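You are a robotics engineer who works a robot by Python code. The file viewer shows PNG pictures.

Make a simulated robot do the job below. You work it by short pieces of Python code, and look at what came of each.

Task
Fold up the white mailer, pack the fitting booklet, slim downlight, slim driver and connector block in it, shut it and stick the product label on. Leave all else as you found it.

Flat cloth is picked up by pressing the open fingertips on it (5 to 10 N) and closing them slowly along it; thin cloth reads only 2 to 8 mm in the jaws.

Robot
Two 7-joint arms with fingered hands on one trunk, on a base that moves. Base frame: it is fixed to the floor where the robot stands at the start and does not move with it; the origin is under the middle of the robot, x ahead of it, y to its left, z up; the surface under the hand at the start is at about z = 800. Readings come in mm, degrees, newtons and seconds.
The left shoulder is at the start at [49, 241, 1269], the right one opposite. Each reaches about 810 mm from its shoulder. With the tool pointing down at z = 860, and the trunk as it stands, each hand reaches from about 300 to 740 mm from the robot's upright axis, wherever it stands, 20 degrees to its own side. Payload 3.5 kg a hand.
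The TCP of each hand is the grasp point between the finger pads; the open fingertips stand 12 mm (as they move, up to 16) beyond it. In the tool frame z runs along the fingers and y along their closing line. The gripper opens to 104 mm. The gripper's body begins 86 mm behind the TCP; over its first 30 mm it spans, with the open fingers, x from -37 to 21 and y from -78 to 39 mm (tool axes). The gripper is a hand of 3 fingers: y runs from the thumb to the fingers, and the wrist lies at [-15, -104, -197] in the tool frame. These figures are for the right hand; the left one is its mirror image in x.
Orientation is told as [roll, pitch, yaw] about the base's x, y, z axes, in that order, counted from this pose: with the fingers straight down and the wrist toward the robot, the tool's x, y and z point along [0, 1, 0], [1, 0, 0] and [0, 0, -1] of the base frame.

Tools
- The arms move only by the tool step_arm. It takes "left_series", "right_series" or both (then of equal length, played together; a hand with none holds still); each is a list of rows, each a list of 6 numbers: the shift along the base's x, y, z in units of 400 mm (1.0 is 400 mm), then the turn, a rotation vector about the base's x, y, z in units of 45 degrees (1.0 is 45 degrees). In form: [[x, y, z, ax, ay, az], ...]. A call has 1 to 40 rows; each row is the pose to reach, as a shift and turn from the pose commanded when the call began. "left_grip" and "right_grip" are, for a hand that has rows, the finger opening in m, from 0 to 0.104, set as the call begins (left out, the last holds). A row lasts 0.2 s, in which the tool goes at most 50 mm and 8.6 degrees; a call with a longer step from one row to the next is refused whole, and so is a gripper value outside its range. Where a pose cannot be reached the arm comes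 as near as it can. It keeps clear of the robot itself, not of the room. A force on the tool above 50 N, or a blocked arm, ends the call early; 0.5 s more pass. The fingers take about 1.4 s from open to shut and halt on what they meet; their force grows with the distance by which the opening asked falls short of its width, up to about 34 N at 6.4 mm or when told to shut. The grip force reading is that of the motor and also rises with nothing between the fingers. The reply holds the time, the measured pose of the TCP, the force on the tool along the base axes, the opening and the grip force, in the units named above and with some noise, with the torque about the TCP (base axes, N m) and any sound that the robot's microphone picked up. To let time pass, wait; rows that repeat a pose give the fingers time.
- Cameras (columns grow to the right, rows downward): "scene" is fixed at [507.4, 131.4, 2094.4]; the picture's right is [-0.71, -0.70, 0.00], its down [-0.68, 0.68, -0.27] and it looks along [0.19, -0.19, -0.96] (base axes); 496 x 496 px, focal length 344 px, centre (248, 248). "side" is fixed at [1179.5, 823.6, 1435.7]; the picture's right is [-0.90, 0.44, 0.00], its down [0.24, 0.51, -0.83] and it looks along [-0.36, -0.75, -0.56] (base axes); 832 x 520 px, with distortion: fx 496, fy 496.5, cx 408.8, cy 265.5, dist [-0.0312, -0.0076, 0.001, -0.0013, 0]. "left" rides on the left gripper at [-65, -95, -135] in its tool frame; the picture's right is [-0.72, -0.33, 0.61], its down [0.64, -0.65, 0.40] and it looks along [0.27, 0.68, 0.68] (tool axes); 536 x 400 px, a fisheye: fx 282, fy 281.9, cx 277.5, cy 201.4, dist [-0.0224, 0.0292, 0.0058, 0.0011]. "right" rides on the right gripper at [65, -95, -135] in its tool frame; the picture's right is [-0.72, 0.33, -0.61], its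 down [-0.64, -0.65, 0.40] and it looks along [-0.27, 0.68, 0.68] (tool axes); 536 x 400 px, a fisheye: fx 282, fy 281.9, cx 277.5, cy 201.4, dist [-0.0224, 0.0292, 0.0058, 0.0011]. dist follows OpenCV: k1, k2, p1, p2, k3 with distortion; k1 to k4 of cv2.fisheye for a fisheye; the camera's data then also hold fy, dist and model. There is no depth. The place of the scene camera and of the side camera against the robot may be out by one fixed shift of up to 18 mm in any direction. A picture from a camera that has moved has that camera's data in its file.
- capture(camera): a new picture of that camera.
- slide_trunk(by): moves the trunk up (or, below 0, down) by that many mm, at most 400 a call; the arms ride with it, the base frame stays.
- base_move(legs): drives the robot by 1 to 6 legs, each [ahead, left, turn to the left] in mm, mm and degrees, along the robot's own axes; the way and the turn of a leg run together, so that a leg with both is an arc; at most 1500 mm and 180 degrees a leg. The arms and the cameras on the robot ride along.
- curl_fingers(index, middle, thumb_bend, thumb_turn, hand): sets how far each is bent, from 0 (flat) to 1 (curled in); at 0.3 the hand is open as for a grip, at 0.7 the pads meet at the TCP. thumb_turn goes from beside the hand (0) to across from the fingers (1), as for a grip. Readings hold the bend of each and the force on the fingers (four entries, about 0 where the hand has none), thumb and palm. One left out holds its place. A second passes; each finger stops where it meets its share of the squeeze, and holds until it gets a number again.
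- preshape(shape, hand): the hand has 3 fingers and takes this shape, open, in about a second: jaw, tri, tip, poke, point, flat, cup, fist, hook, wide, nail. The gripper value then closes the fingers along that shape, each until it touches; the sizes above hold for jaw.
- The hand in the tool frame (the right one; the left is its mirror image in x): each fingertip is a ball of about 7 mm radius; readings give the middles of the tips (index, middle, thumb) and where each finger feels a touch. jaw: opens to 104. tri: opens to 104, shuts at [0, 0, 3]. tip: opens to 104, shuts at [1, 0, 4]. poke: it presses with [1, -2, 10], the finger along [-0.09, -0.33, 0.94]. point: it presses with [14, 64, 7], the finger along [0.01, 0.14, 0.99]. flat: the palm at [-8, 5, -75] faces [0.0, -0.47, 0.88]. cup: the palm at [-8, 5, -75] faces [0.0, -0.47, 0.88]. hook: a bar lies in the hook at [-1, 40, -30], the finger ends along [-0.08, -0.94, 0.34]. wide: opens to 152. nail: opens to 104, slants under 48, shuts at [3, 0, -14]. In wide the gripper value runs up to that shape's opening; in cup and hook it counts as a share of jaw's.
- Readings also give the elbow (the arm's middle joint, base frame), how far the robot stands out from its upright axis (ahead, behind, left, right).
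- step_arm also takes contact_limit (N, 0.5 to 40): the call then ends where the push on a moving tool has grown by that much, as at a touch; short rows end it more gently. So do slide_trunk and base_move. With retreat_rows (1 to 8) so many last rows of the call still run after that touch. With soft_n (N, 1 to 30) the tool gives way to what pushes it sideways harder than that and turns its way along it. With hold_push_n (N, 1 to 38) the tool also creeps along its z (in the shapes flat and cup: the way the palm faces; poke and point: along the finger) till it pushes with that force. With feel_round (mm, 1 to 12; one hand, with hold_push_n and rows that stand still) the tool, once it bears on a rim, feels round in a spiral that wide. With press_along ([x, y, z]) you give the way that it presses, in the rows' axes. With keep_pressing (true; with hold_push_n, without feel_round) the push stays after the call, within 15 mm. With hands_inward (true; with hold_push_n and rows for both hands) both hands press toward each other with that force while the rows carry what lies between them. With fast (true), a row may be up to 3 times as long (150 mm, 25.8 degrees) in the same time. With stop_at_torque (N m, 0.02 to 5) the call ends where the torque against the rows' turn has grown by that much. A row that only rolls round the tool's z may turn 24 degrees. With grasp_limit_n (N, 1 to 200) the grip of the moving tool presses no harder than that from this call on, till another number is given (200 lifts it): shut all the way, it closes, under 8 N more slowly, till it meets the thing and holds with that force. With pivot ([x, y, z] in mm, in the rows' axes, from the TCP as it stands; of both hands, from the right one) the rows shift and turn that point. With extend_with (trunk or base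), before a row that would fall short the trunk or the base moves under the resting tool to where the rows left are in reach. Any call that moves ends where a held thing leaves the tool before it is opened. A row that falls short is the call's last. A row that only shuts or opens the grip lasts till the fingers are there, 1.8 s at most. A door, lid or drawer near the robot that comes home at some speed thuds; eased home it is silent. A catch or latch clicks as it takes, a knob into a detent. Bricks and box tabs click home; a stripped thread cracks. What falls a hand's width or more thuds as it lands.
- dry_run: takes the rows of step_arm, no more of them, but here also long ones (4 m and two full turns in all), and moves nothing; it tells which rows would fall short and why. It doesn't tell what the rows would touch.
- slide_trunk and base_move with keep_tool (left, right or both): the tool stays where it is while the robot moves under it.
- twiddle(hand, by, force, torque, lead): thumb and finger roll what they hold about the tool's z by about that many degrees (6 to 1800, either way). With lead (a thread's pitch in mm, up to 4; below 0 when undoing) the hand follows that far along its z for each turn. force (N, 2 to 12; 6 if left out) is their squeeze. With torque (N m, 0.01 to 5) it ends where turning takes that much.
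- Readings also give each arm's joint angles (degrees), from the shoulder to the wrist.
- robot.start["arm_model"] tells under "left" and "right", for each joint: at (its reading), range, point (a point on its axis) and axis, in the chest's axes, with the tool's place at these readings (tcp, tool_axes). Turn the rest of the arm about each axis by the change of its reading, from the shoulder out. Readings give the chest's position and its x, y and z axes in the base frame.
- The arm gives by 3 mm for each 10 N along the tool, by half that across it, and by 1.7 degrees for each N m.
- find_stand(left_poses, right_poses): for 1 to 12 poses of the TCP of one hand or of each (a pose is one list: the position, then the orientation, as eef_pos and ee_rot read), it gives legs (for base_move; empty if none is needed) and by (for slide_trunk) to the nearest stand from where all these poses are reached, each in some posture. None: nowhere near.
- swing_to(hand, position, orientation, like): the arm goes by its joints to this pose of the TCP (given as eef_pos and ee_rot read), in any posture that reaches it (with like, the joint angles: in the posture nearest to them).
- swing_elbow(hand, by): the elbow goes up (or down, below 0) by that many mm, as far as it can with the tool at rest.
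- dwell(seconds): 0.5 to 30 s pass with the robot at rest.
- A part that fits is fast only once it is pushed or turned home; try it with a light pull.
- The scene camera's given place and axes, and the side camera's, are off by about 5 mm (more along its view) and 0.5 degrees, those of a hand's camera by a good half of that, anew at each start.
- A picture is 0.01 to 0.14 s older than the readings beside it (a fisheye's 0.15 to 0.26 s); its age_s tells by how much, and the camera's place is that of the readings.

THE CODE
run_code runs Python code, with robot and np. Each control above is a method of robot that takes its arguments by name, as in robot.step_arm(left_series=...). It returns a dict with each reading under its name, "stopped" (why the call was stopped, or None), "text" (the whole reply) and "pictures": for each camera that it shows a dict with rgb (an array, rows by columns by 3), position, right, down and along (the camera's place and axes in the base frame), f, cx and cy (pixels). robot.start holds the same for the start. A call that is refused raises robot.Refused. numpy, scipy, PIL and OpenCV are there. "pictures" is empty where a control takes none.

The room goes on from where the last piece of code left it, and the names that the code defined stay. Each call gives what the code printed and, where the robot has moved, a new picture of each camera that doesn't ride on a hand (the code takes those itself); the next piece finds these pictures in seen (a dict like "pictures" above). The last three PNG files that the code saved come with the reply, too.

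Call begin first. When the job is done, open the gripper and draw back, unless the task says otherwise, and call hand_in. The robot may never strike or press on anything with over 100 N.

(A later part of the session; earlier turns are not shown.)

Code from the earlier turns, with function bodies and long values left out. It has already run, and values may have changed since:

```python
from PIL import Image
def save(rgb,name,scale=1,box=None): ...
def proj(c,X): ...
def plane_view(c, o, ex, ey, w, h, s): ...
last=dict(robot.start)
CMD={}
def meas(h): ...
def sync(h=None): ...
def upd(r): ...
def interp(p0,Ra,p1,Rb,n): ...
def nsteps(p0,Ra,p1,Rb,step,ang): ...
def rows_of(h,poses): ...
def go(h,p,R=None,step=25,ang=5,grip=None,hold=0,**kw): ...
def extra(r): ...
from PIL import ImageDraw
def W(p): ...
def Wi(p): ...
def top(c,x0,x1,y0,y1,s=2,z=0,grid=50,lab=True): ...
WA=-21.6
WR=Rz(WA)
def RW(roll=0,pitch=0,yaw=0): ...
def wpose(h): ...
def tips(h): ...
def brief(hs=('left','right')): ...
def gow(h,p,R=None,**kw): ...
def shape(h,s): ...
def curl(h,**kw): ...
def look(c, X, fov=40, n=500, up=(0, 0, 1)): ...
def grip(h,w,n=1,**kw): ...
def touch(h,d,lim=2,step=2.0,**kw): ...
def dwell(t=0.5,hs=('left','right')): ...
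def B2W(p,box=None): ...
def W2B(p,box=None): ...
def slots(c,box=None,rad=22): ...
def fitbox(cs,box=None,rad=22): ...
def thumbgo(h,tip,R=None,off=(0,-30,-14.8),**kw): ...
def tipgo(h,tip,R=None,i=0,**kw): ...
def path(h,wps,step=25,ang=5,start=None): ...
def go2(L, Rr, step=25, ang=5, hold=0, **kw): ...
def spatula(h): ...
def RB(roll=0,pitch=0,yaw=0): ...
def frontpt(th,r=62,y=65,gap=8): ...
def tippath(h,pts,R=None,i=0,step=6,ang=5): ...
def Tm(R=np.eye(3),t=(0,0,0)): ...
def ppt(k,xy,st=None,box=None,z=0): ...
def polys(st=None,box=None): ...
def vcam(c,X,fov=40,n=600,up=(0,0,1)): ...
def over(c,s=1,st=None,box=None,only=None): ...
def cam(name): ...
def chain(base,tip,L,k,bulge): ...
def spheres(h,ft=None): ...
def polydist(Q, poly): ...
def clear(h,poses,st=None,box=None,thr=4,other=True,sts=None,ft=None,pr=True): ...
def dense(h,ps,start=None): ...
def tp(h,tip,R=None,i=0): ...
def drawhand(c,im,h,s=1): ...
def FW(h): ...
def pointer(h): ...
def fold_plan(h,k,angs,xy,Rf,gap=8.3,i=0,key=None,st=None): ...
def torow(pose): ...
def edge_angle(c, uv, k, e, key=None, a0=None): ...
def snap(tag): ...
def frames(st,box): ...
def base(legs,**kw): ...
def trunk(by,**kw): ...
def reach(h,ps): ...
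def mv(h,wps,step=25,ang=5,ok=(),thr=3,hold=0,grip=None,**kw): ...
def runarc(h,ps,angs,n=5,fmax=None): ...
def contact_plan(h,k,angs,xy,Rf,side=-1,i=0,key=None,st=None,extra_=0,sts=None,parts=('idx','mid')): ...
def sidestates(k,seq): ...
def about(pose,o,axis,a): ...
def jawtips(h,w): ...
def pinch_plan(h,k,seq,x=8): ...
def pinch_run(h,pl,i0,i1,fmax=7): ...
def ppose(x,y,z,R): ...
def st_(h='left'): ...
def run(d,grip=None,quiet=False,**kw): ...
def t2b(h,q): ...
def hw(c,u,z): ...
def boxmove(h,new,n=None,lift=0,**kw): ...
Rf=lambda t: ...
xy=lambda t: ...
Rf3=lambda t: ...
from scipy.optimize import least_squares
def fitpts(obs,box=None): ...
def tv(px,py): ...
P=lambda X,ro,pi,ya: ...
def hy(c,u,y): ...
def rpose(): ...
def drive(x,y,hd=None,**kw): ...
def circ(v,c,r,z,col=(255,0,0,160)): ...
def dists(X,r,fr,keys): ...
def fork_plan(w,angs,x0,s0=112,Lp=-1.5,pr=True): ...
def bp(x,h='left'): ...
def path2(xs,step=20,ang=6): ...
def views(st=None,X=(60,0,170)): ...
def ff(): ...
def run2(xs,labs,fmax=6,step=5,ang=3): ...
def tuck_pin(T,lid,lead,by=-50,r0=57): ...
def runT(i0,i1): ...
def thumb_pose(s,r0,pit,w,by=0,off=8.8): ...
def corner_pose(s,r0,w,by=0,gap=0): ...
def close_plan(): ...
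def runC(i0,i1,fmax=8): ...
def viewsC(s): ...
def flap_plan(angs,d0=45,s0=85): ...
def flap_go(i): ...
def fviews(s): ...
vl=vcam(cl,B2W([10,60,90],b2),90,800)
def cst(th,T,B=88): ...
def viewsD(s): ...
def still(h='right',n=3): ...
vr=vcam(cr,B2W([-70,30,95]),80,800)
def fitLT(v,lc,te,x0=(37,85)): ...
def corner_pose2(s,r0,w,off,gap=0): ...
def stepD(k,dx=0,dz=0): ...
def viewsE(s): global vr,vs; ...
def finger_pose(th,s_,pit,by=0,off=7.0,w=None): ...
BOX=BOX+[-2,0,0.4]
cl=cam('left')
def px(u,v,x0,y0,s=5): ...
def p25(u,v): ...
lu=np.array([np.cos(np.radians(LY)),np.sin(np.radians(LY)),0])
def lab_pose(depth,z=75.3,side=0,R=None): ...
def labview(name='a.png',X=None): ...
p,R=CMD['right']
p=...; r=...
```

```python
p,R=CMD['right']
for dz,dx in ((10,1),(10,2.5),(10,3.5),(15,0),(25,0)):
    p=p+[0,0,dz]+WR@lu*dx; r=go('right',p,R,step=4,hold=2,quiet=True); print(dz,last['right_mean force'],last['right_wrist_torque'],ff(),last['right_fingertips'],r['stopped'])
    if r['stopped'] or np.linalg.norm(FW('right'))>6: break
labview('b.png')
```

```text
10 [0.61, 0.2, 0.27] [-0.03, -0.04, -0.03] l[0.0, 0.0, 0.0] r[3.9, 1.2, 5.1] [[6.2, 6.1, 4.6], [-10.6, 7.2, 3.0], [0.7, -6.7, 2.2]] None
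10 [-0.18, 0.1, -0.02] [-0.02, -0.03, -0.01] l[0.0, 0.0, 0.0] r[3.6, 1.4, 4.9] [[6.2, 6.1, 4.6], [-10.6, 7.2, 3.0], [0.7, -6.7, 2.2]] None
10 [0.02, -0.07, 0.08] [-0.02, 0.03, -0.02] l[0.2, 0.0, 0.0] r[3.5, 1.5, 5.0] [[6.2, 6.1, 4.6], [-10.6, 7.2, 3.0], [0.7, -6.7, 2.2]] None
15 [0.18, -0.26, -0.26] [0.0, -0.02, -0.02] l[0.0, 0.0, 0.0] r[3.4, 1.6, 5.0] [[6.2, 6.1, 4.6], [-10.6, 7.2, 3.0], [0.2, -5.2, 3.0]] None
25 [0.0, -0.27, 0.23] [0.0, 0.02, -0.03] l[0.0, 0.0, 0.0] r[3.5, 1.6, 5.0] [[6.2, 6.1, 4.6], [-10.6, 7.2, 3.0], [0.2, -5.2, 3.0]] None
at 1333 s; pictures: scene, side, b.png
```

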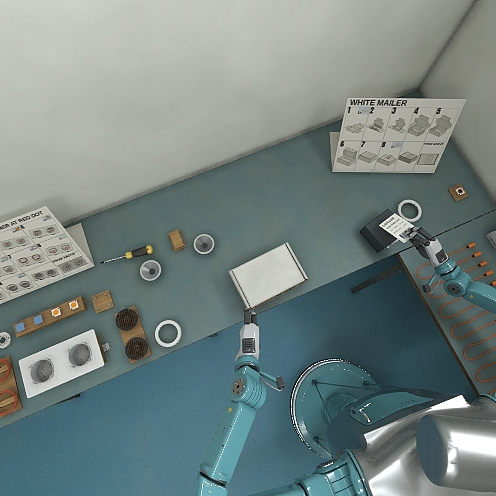

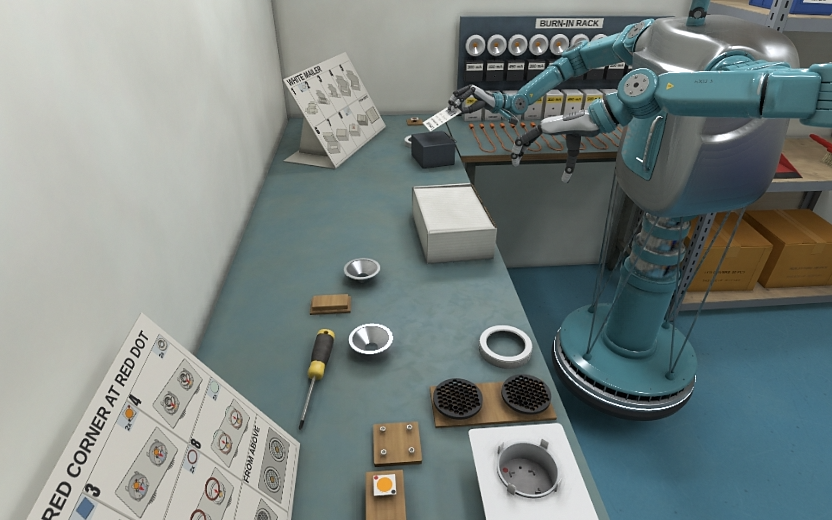

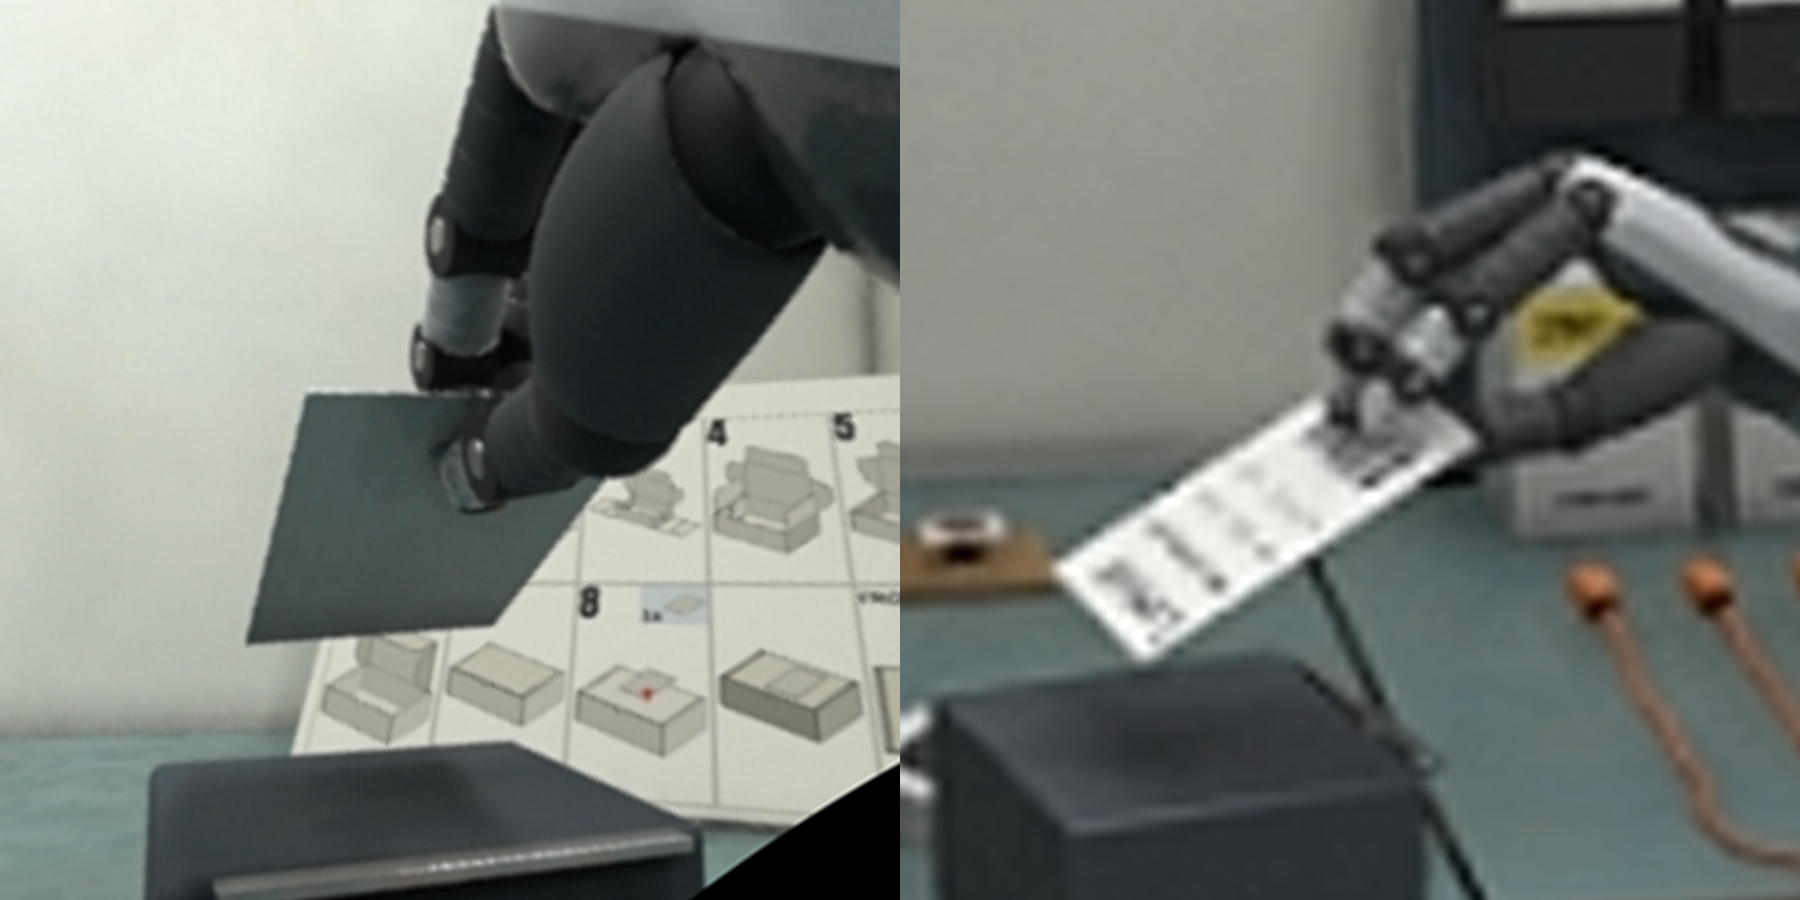

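```python
from scipy.spatial.transform import Rotation as Rot
LW,LL=75.5,113.
def labcorn(q,p,R):
    # q: centre of near edge (tool xyz), rotvec deg ; label frame: x left, z along, y up
    Rq=Rot.from_rotvec(np.radians(q[3:])).as_matrix()
    P=np.array([[LW/2,0,0],[-LW/2,0,0],[-LW/2,0,LL],[LW/2,0,LL]])@Rq.T+q[:3]
    return p+P@R.T  # FL,FR,BR,BL (base)
cr=cam('right'); cs=cam('side'); cc=cam('scene'); X=Wi(meas('right')[0]); v1=vcam(cr,X+lu*20,55,900); v2=vcam(cs,X+lu*15,9,900)
pm,Rm=meas('right')
def f(q):
    Cq=labcorn(q,pm,Rm); U=proj(v1,Cq); out=list(U[0]-[305,392])+list(U[3]-[246,644])+list(U[2]-[495,624])
    def ld(a,b,u): n=np.array([-(b-a)[1],(b-a)[0]]); return n@(np.array(u)-a)/np.linalg.norm(n)
    out+= [ld(U[0],U[1],(480,399)),ld(U[1],U[2],(600,482))]
    n=Rot.from_rotvec(np.radians(q[3:])).as_matrix()[:,1]; out.append(2*n@(np.array([0,0.5,3.5])-q[:3]))
    return out
s_=least_squares(f,[0,0,-13,0,0,0]); LQ=s_.x; print(LQ.round(1),np.round(s_.fun,1))
print(Wi(labcorn(LQ,pm,Rm)).round(1)); print(proj(v2,labcorn(LQ,pm,Rm)).round(0))
mv('right',[([-150,-370,175],RW(0,-64,15))],step=10,ang=2)
drive(-640,230,-15); brief(); print(ff(),last['stopped'])
```

```text
[  0.3   1.7 -11.2   1.1  -1.2  -2.9] [-0.5  1.8 -0.4 -0.2 -0.7 -0.   2.2  2.1 -1.8]
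[[-160.  -353.4  163.4]
 [-143.  -426.9  167.4]
 [ -44.3 -406.7  116.1]
 [ -61.4 -333.3  112. ]]
[[580. 462.]
 [479. 380.]
 [155. 583.]
 [244. 674.]]
  right [-150.0, -369.6, 175.3] [-0.1, -63.9, 15.0] F [-0.7, 0.2, 0.2] w 0.0 ff [3.5, 1.7, 0.0, 0.1, 5.1, 0.0] tips [[-145.0, -361.8, 178.7], [-141.6, -378.3, 180.5], [-149.7, -369.3, 169.3]]
base [-641.9  223.     0. ] -15.199999999999996
  left [-101.4, 395.6, 231.1] [-0.1, -14.9, -32.2] F [0.2, -0.2, -0.5] w 89.6 ff [0.0, 0.0, 0.0, 0.1, 0.1, 0.0] tips [[-61.9, 363.0, 240.8], [-51.7, 377.3, 241.0], [-144.7, 422.3, 214.7]]
  right [-146.4, -220.7, 172.6] [-0.0, -63.8, 3.9] F [0.3, 1.2, -0.1] w 0.0 ff [3.5, 1.5, 0.0, 0.0, 5.1, 0.1] tips [[-140.0, -214.0, 176.0], [-139.8, -230.9, 177.7], [-146.0, -220.5, 166.6]]
l[0.0, 0.0, 0.1] r[3.5, 1.5, 5.1] None
at 1337 s; pictures: scene, side
```

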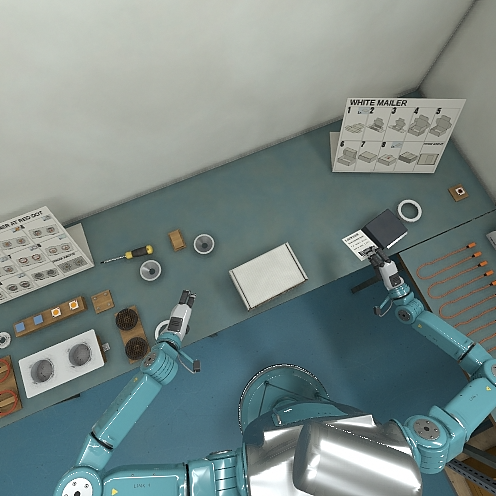

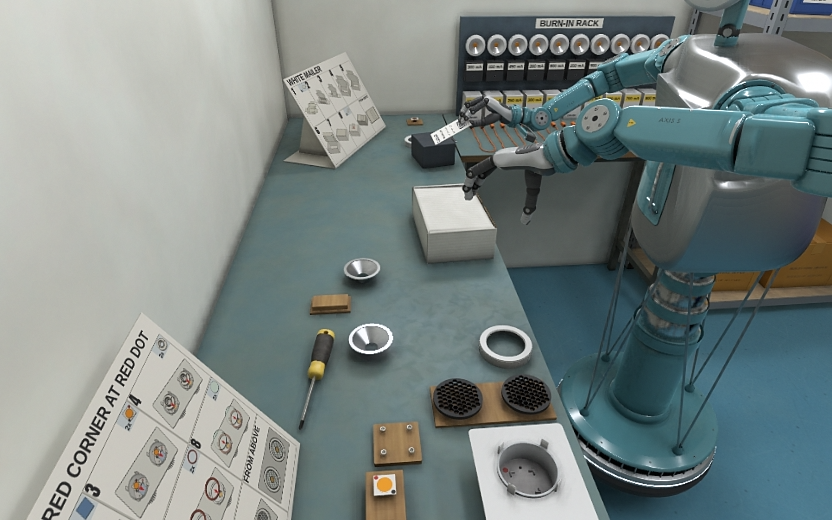

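```python
shape('left','poke'); sync('left'); print(last['left_fingertips'],last['left_shape'])
Rp=RB(0,-15,-80)
mv('left',[(B2W([20,170,200]),RB(0,-15,-60)),(B2W([46,10,150]),Rp)],step=25,hold=3)
print(Wi(np.array(last['left_elbow'])),Wi(np.array(last['right_elbow'])))
def topB(c,z,s=4,box=None,lab=True):
    b=BOX if box is None else box
    o=W(B2W([100,140,z],b)); ex_=W(B2W([100,139,z],b))-o; ey_=W(B2W([99,140,z],b))-o
    I=Image.fromarray(plane_view(c,o,ex_,ey_,280,200,s)); d=ImageDraw.Draw(I,'RGBA')
    P=lambda x,y:((140-y)*s,(100-x)*s)
    d.polygon([P(78,118),P(78,-118),P(-78,-118),P(-78,118)],outline=(255,0,0,160))
    if lab: d.polygon([P(LX+LL/2,LYc+LW/2),P(LX+LL/2,LYc-LW/2),P(LX-LL/2,LYc-LW/2),P(LX-LL/2,LYc+LW/2)],outline=(0,0,255,160))
    return np.array(I)
LX,LYc=0.,-19.5
cl=cam('left'); cc=cam('scene'); cs=cam('side'); cr=cam('right')
save(topB(cl,81,5),'a.png'); save(np.hstack([topB(cc,81,3),topB(cs,81,3)]),'b.png')
```

```text
[[-1.8, 0.5, 3.3], [10.5, -2.6, -42.8], [-13.7, 1.4, -36.1]] poke
Traceback (most recent call last):
  File "code205", line 3, in <module>
    mv('left',[(B2W([20,170,200]),RB(0,-15,-60)),(B2W([46,10,150]),Rp)],step=25,hold=3)
    ~~^^^^^^^^^^^^^^^^^^^^^^^^^^^^^^^^^^^^^^^^^^^^^^^^^^^^^^^^^^^^^^^^^^^^^^^^^^^^^^^^^
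  File "code55", line 11, in mv
    if not t.startswith('every'): raise Exception(t)
                                  ^^^^^^^^^^^^^^^^^^
Exception: left hand would fall short: row 12, 13, 14 (row 12: joint 1, 2 at its end (1 is at the shoulder); short by 13.0 mm and 1.0 degrees; another posture of the arm reaches the last pose; with extend_with the robot looks for a place from which the rows are in reach)
at 1339 s; pictures: scene, side
```

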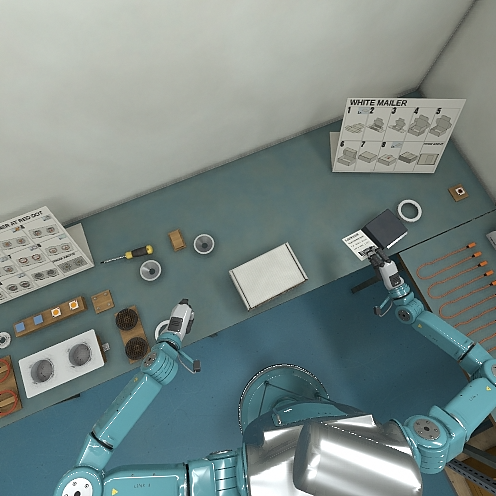

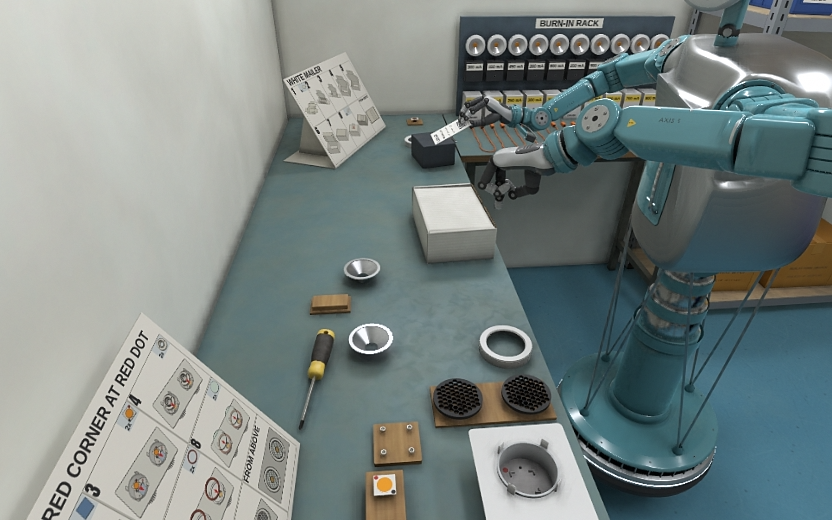

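```python
print(last['left_joint angles'],Wi(np.array(last['left_elbow'])))
r=upd(robot.swing_elbow(hand='left',by=-150)); extra(r); sync('left')
print(last['left_joint angles'],Wi(np.array(last['left_elbow'])))
print(reach('left',path('left',[(B2W([20,170,200]),RB(0,-15,-60)),(B2W([46,10,150]),Rp),(B2W([46,-20,92]),Rp)],25,5)))
```

```text
[-3.1, 103.8, 9.0, 131.9, 61.3, -35.8, 48.5] [-388.15562388  708.56623001  445.5       ]
  >> left hand out of reach, approached as far as the arm can: row 1
[-23.3, 95.0, 34.8, 132.0, 63.7, -44.9, 41.2] [-388.12533554  717.18244046  399.7       ]
left hand would fall short: row 12, 13, 14, 15, 16, 17 (row 12: joint 1, 2 at its end (1 is at the shoulder); short by 12.0 mm and 1.0 degrees; another posture of the arm reaches the last pose; with extend_with the robot looks for a place from which the rows are in reach)
at 1340 s; pictures: scene, side
```

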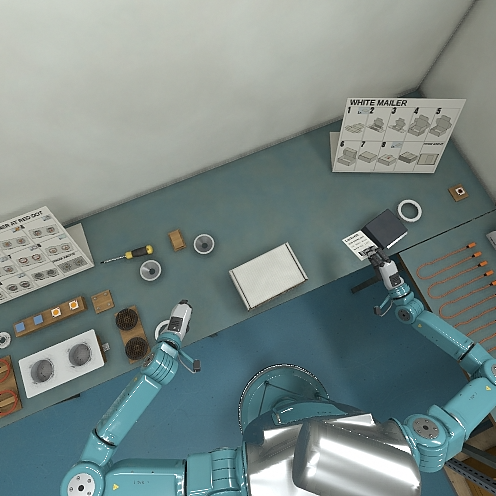

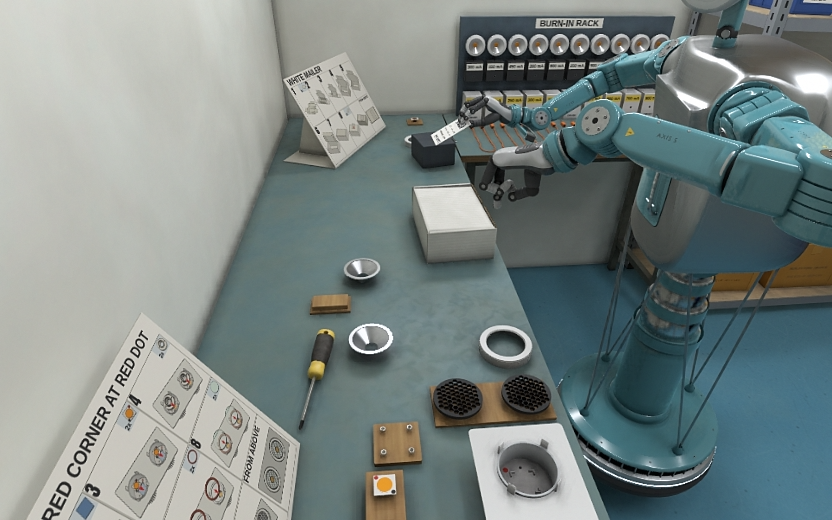

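```python
am=robot.start['arm_model']
for h in ('left','right'):
    js=am[h]['joints'] if isinstance(am[h],dict) and 'joints' in am[h] else am[h]
    try: print(h,[(j['at'],j['range']) for j in js])
    except Exception as e: print(h,js)
print(last['left_joint angles'],last['right_joint angles'])
for yaw in (-50,-60,-70,-80):
  for pit in (-10,-25):
    R=RB(0,pit,yaw); print(yaw,pit,reach('left',path('left',[(B2W([0,200,150]),RB(0,pit,-50)),(B2W([46,10,140]),R),(B2W([46,-20,92]),R)],25,5))[:140])
```

```text
left {'at': [20.09, 4.29, -30.29, 134.87, -7.88, -113.85, 26.57], 'range': [[-66.0, 170.0], [-23.0, 147.0], [-147.0, 147.0], [2.0, 144.0], [-164.0, 164.0], [-115.0, 115.0], [-172.0, 172.0]], 'point': [[20.0, 173.5, 0.0], [20.0, 240.5, 0.0], [51.0, 247.3, -84.7], [147.0, 248.6, -274.9], [201.2, 203.5, -213.4], [265.9, 126.0, -53.2], [302.5, 126.0, -94.3]], 'axis': [[0.0, -1.0, 0.0], [0.9391, 0.0, 0.3435], [-0.3425, -0.0748, 0.9365], [-0.4515, -0.8611, -0.2339], [-0.3422, 0.4092, -0.8458], [-0.3343, -0.8943, -0.2974], [-0.6648, 0.0, 0.747]], 'slides': [False, False, False, False, False, False, False], 'tcp': [386.1, 110.9, -241.3], 'tool_axes': [[0.0001, 1.0, 0.0], [0.9967, -0.0001, 0.0813], [0.0813, 0.0, -0.9967]]}
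right {'at': [24.9, 26.3, -5.9, 130.5, 24.34, -107.82, 22.05], 'range': [[-66.0, 170.0], [-23.0, 147.0], [-147.0, 147.0], [2.0, 144.0], [-164.0, 164.0], [-115.0, 115.0], [-172.0, 172.0]], 'point': [[20.0, -173.5, 0.0], [20.0, -240.5, 0.0], [54.2, -280.6, -73.6], [160.3, -371.5, -234.4], [226.3, -347.6, -172.5], [312.6, -279.9, -18.2], [349.1, -279.9, -59.3]], 'axis': [[0.0, -1.0, 0.0], [-0.9071, 0.0, -0.421], [0.3774, -0.4431, -0.8132], [-0.0924, -0.8917, 0.4431], [0.4556, 0.3578, 0.8151], [0.2808, -0.9267, 0.2498], [0.6647, 0.0, -0.7471]], 'slides': [False, False, False, False, False, False, False], 'tcp': [432.7, -264.8, -206.3], 'tool_axes': [[-0.0003, 1.0, -0.0003], [0.9967, 0.0004, 0.0813], [0.0813, -0.0003, -0.9967]]}
[-23.3, 95.0, 34.8, 132.0, 63.7, -44.9, 41.2] [48.6, 69.7, -69.3, 103.7, -85.5, -36.6, 154.0]
-50 -10 left hand would fall short: row 12, 13, 14, 15, 16, 17 (row 12: joint 1, 2 at its end (1 is at the shoulder); short by 23.0 mm and 0.0 degre
-50 -25 left hand would fall short: row 12, 13, 14, 15, 16, 17 (row 12: joint 1, 2 at its end (1 is at the shoulder); short by 8.0 mm and 0.0 degree
-60 -10 left hand would fall short: row 12, 13, 14, 15, 16, 17 (row 12: joint 1, 2 at its end (1 is at the shoulder); short by 20.0 mm and 1.0 degre
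-60 -25 left hand would fall short: row 13, 14, 15, 16, 17 (row 13: joint 1, 2 at its end (1 is at the shoulder); short by 26.0 mm and 1.0 degrees; 
-70 -10 left hand would fall short: row 12, 13, 14, 15, 16, 17 (row 12: joint 1, 2 at its end (1 is at the shoulder); short by 20.0 mm and 2.0 degre
-70 -25 left hand would fall short: row 13, 14, 15, 16, 17 (row 13: joint 1, 2 at its end (1 is at the shoulder); short by 26.0 mm and 3.0 degrees; 
-80 -10 left hand would fall short: row 12, 13, 14, 15, 16, 17 (row 12: joint 1, 2 at its end (1 is at the shoulder); short by 24.0 mm and 4.0 degre
-80 -25 left hand would fall short: row 10, 11, 12, 13, 14, 15, 16, 17 (row 10: joint 1 at its end (1 is at the shoulder); short by 8.0 mm and 1.0 d
at 1340 s; pictures: scene, side
```

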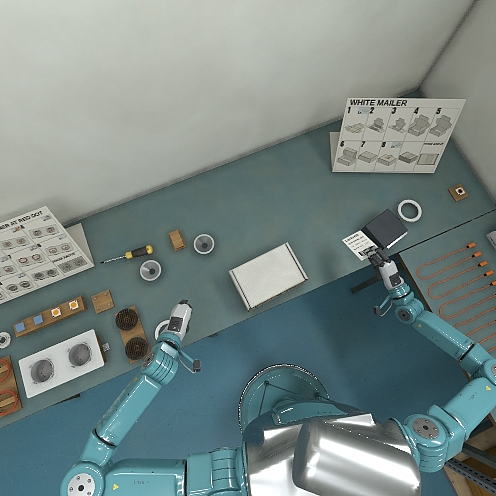

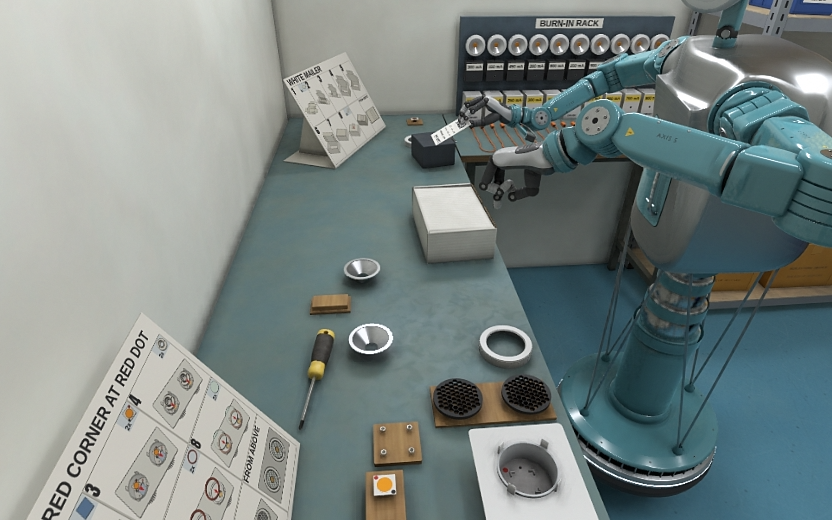

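```python
pt=W([-60,380,270])
try:
    r=upd(robot.swing_to(hand='left',position=[float(x) for x in pt],orientation=[0.,-15.,float(-40+WA)],like=[45.,50.,-45.,115.,40.,-65.,40.])); extra(r)
except robot.Refused as e: print('refused',e)
sync('left'); brief(); print(last['left_joint angles'],Wi(np.array(last['left_elbow'])),last['stopped'])
print(reach('left',path('left',[(B2W([20,170,200]),RB(0,-15,-60)),(B2W([46,10,150]),Rp),(B2W([46,-20,92]),Rp)],25,5)))
```

```text
left [-60.1, 379.8, 269.8] [-0.0, -15.1, -39.9] F [0.2, -0.2, -0.5] w 0.0 ff [0.1, 0.0, 0.0, 0.0, 0.0, 0.0] tips [[-61.7, 376.5, 266.6], [-65.7, 396.3, 314.9], [-73.9, 384.4, 308.3]]
  right [-146.5, -220.8, 174.1] [-0.0, -63.9, 3.8] F [0.3, 0.6, -0.4] w 0.0 ff [3.7, 1.7, 0.1, 0.1, 5.3, 0.0] tips [[-140.1, -214.2, 177.6], [-139.9, -231.0, 179.2], [-145.8, -221.0, 168.3]]
[52.6, 67.6, -22.5, 118.3, 73.3, -67.5, 14.5] [-332.3643869   673.86770156  301.8       ] None
every row is in reach
at 1343 s; pictures: scene, side
```

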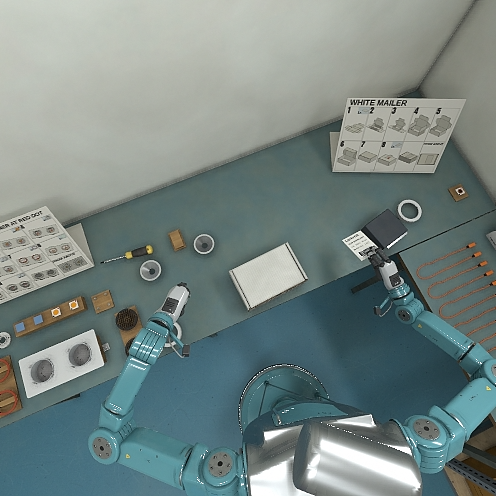

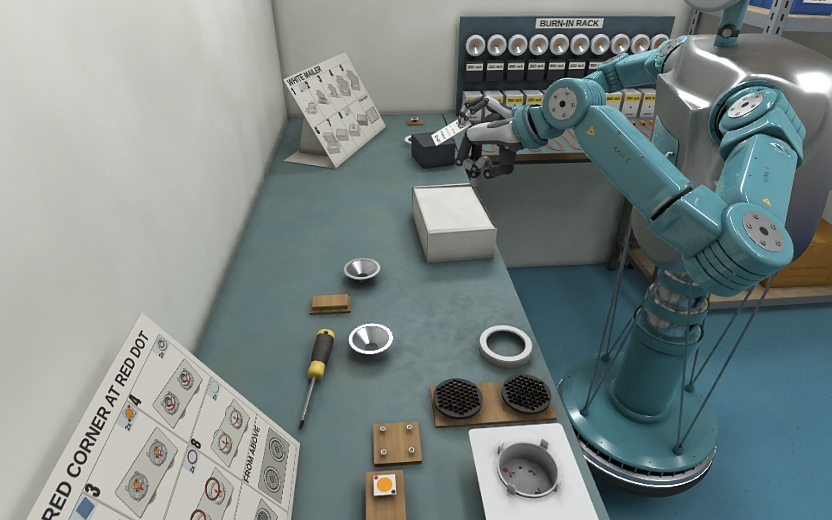

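```python
mv('left',[(B2W([20,170,220]),RB(0,-15,-60)),(B2W([60,40,190]),Rp)],step=25,hold=3)
print(Wi(np.array(last['left_elbow'])),Wi(np.array(last['right_elbow'])))
def topB(c,z,s=4,box=None,lab=True):
    b=BOX if box is None else box
    o=W(B2W([100,140,z],b)); ex_=W(B2W([100,139,z],b))-o; ey_=W(B2W([99,140,z],b))-o
    I=Image.fromarray(plane_view(c,o,ex_,ey_,280,200,s)); d=ImageDraw.Draw(I,'RGBA')
    P=lambda x,y:((140-y)*s,(100-x)*s)
    d.polygon([P(78,118),P(78,-118),P(-78,-118),P(-78,118)],outline=(255,0,0,160))
    if lab: d.polygon([P(LX+LL/2,LYc+LW/2),P(LX+LL/2,LYc-LW/2),P(LX-LL/2,LYc-LW/2),P(LX-LL/2,LYc+LW/2)],outline=(0,0,255,160))
    return np.array(I)
LX,LYc=0.,-19.5
cl=cam('left'); cc=cam('scene'); cs=cam('side'); cr=cam('right')
save(topB(cl,81,5),'a.png'); save(np.hstack([topB(cc,81,3),topB(cs,81,3)]),'b.png')
```

```text
left [-10.8, 148.2, 191.8] [0.3, -14.9, -75.9] F [-0.1, 0.3, 0.1] w 0.0 ff [0.1, 0.1, 0.0, 0.0, 0.0, 0.0] tips [[-14.0, 146.6, 188.6], [-5.8, 164.8, 237.0], [-19.4, 159.9, 230.3]]
[-230.51507259  476.93137385  256.2       ] [-615.77383531 -313.82126494  281.8       ]
at 1346 s; pictures: scene, side, a.png, b.png
```

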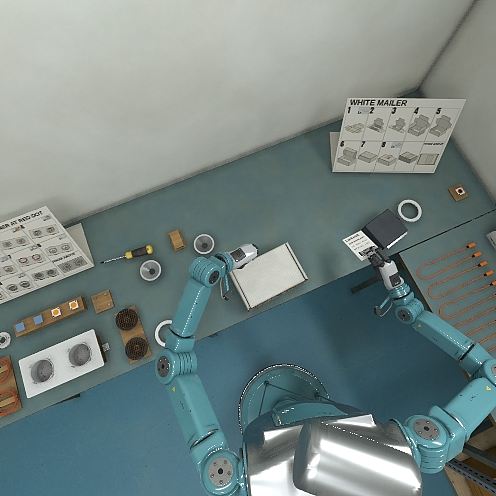

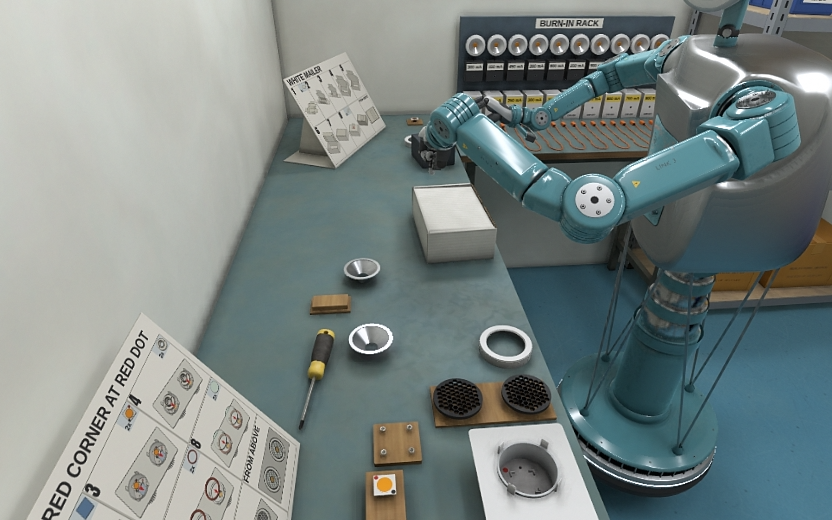

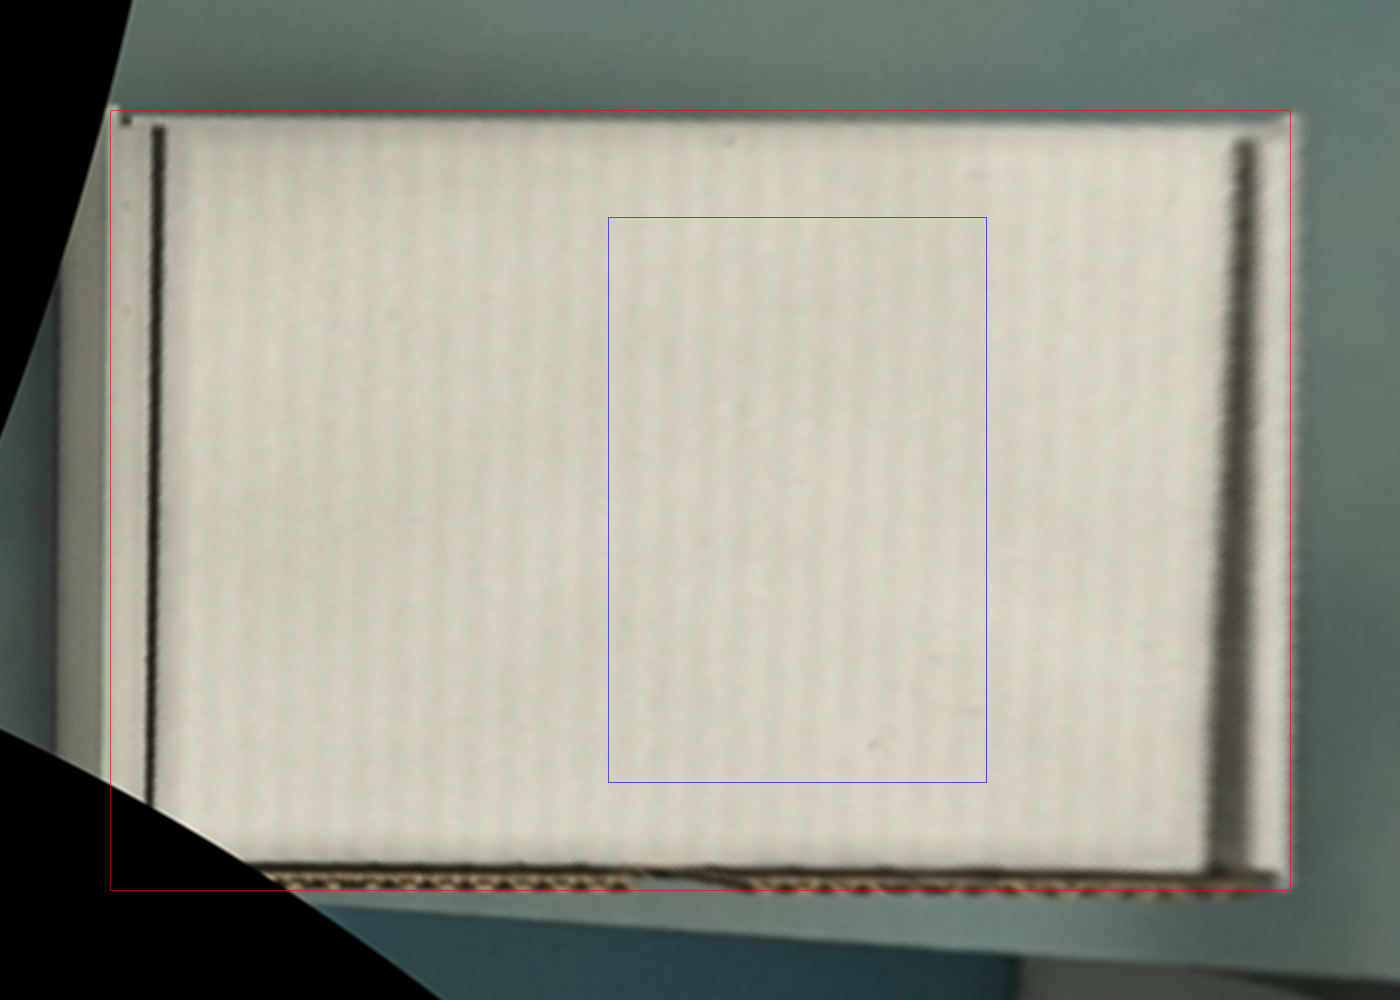

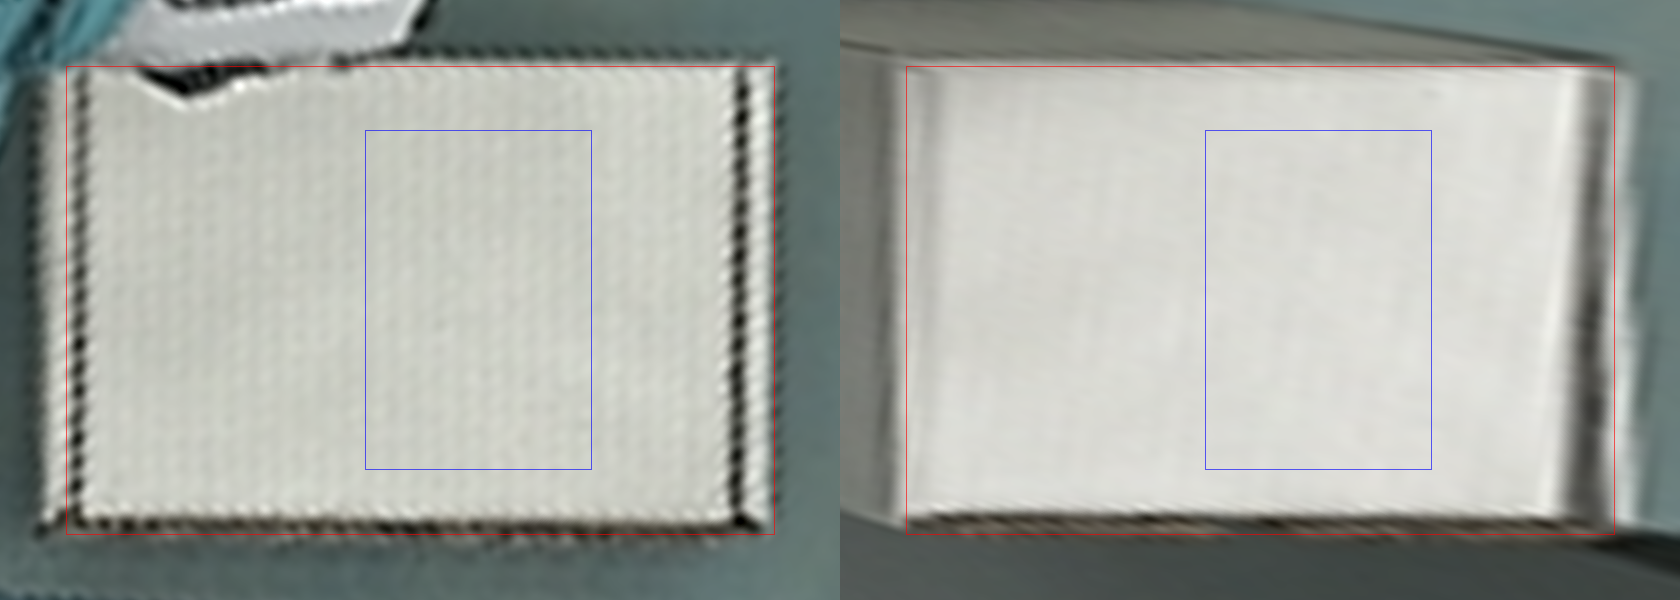

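```python
BOX=np.array([-67.2,104.7,3.5])
def hand_for(alpha,zf,q=None,dx=0,dy=0,dyaw=0):
    q=LQ if q is None else q
    Rlab=RB(0,-(90-alpha),dyaw); Rq=Rot.from_rotvec(np.radians(q[3:])).as_matrix(); R=Rlab@Rq.T
    far=B2W([LX+LL/2+dx,LYc+dy,zf]); ft=q[:3]+Rq@np.array([0,0,LL])
    return (far-WR.T@R@ft,R)
pW,R=hand_for(25,91); print(W2B(pW))
mv('right',[([-135,-120,175],R),(pW+[0,0,35],R),(pW,R)],step=12,ang=2,hold=3)
print(ff(),Wi(np.array(last['right_elbow'])))
def labover(v,Cq=None,col=(255,0,0,170)):
    Cq=labcorn(LQ,*meas('right')) if Cq is None else Cq
    I=Image.fromarray(np.asarray(v['rgb']).astype(np.uint8)); d=ImageDraw.Draw(I,'RGBA'); U=proj(v,Cq); d.polygon([tuple(u) for u in U],outline=col)
    U=proj(v,np.array([W(B2W([LX+a*LL/2,LYc+b*LW/2,79.3+a*0.7])) for a,b in ((1,1),(1,-1),(-1,-1),(-1,1))])); d.polygon([tuple(u) for u in U],outline=(0,0,255,170))
    return np.array(I)
def viewsL():
    global vl,vr,cl,cr
    cl=cam('left'); cr=cam('right'); vl=vcam(cl,B2W([0,-20,100]),50,900); vr=vcam(cr,B2W([-10,-20,100]),50,900)
    save(np.hstack([labover(vl),labover(vr)]),'a.png')
viewsL()
```

```text
[-36.40224165 -19.5088793  132.68416035]
  right [-101.5, 81.7, 133.5] [7.6, -66.0, -3.8] F [-1.1, -0.3, 0.0] w 0.0 ff [4.3, 1.7, 0.0, 0.1, 6.1, 0.0] tips [[-95.4, 88.1, 136.6], [-95.3, 71.8, 137.7], [-100.7, 82.7, 127.4]]
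l[0.1, 0.0, 0.1] r[4.3, 1.7, 6.1] [-490.9860837  -171.27363413  149.6       ]
at 1353 s; pictures: scene, side, a.png
```

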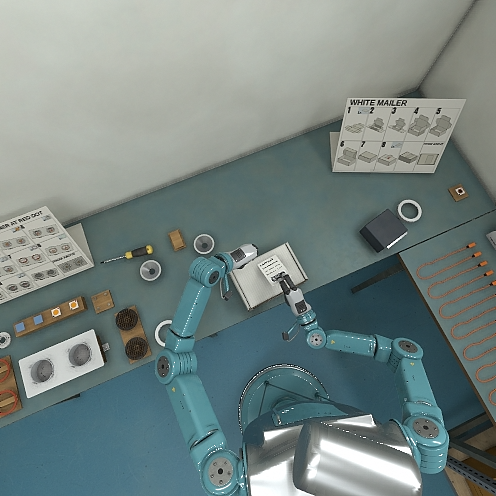

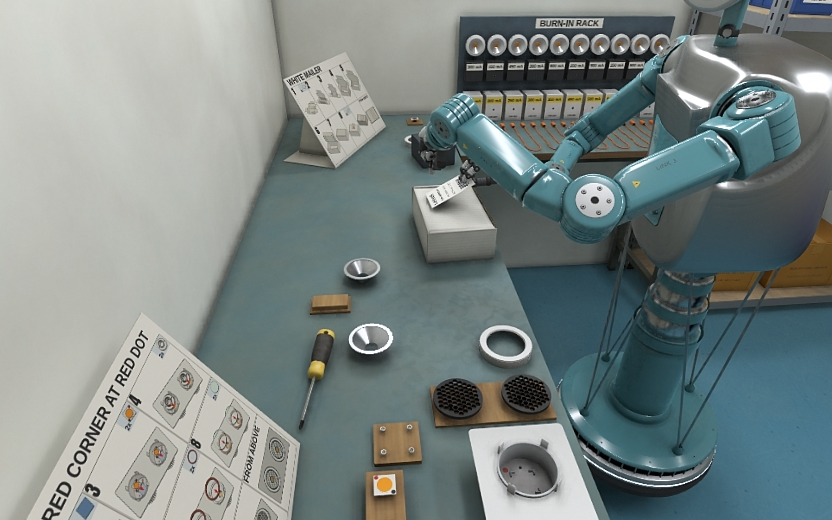

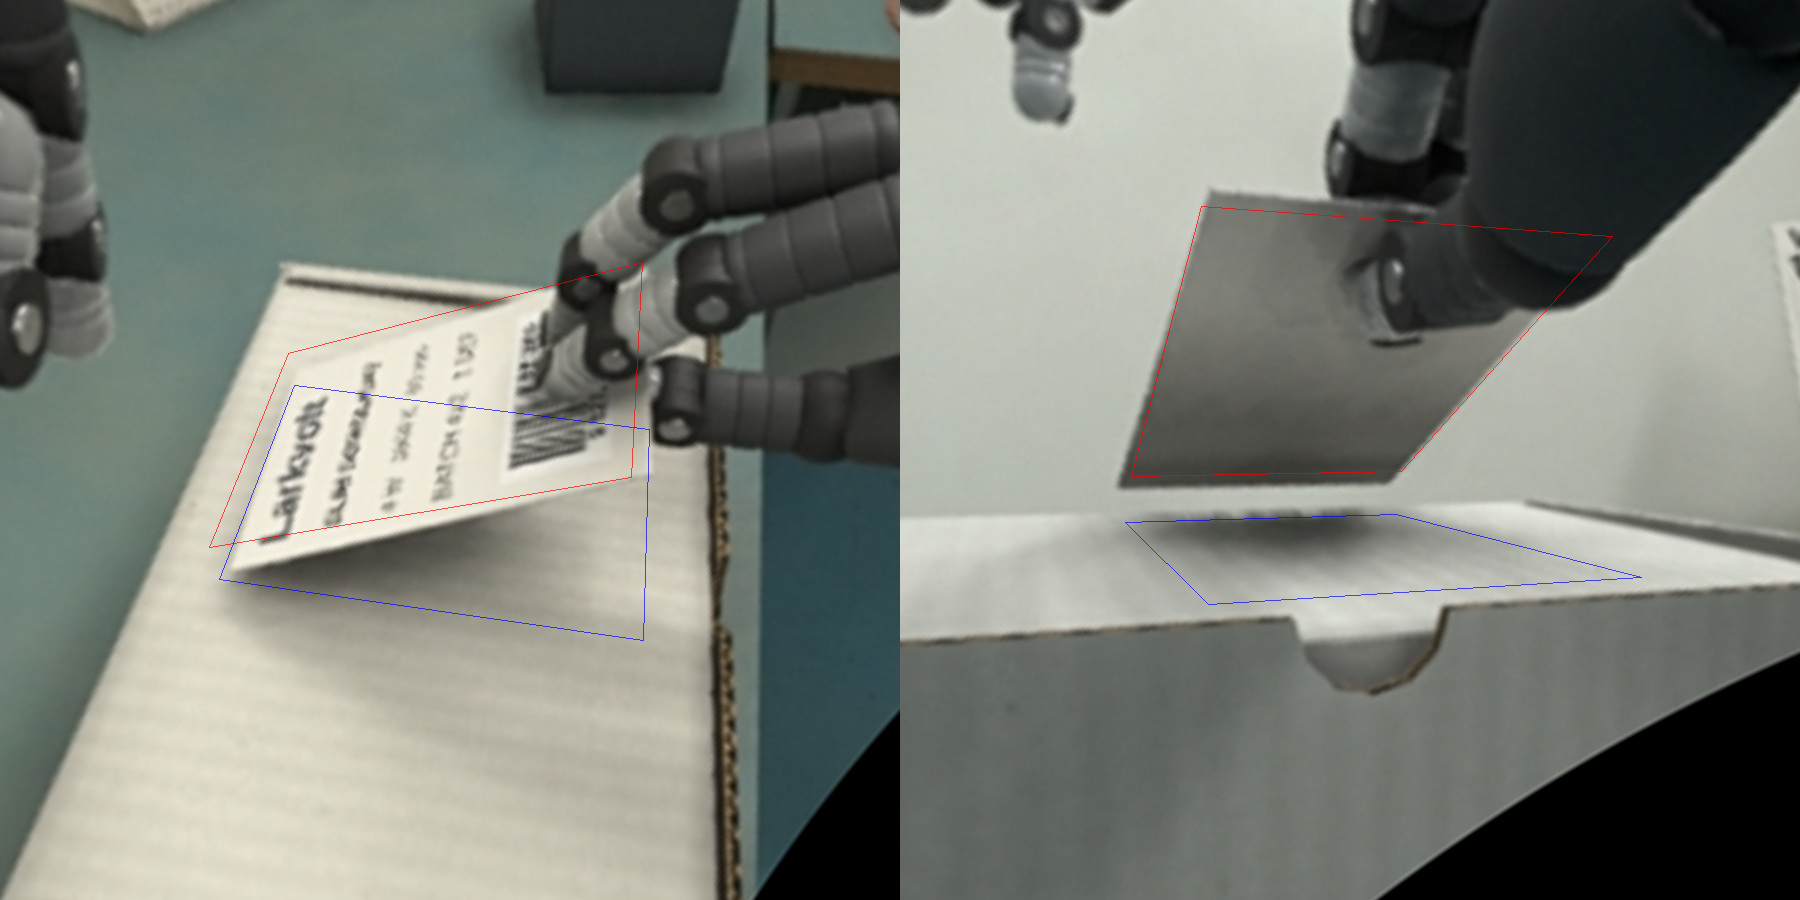

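```python
pm,Rm=meas('right')
def ld(a,b,u): n=np.array([-(b-a)[1],(b-a)[0]]); return n@(np.array(u)-a)/np.linalg.norm(n)
def f(q):
    Cq=labcorn(q,pm,Rm); U=proj(vr,Cq); V=proj(vl,Cq)
    out=list(U[0]-[311,190])+list(U[3]-[219,488])+list(U[2]-[491,483])+[ld(U[0],U[1],(530,205)),ld(U[1],U[2],(625,316))]
    out+=list(0.6*(V[3]-[229,573]))+list(0.6*(V[0]-[651,474]))+list(0.6*(V[2]-[297,370]))+[0.6*ld(V[2],V[1],(550,288))]
    n=Rot.from_rotvec(np.radians(q[3:])).as_matrix()[:,1]; out.append(1*n@(np.array([0,0.5,3.5])-q[:3]))
    return out
s_=least_squares(f,LQ); LQ1=s_.x; print(LQ1.round(1),np.round(s_.fun,1))
print(np.array([W2B(x) for x in Wi(labcorn(LQ1,pm,Rm))]).round(1))
Cq=labcorn(LQ1,pm,Rm); save(np.hstack([labover(vl,Cq),labover(vr,Cq)]),'a.png')
```

```text
[  0.1   3.2 -13.8   4.1   1.1  -5. ] [-2.2 -1.5 -1.7  2.8 -0.2 -3.1 -0.8  4.6  1.1 -1.2  0.2 -0.8 -2.  -0.5
  2.5 -1.5]
[[-48.8  16.6 141.4]
 [-45.1 -58.8 142.6]
 [ 54.8 -54.7  89.9]
 [ 51.   20.7  88.7]]
at 1353 s; pictures: a.png
```

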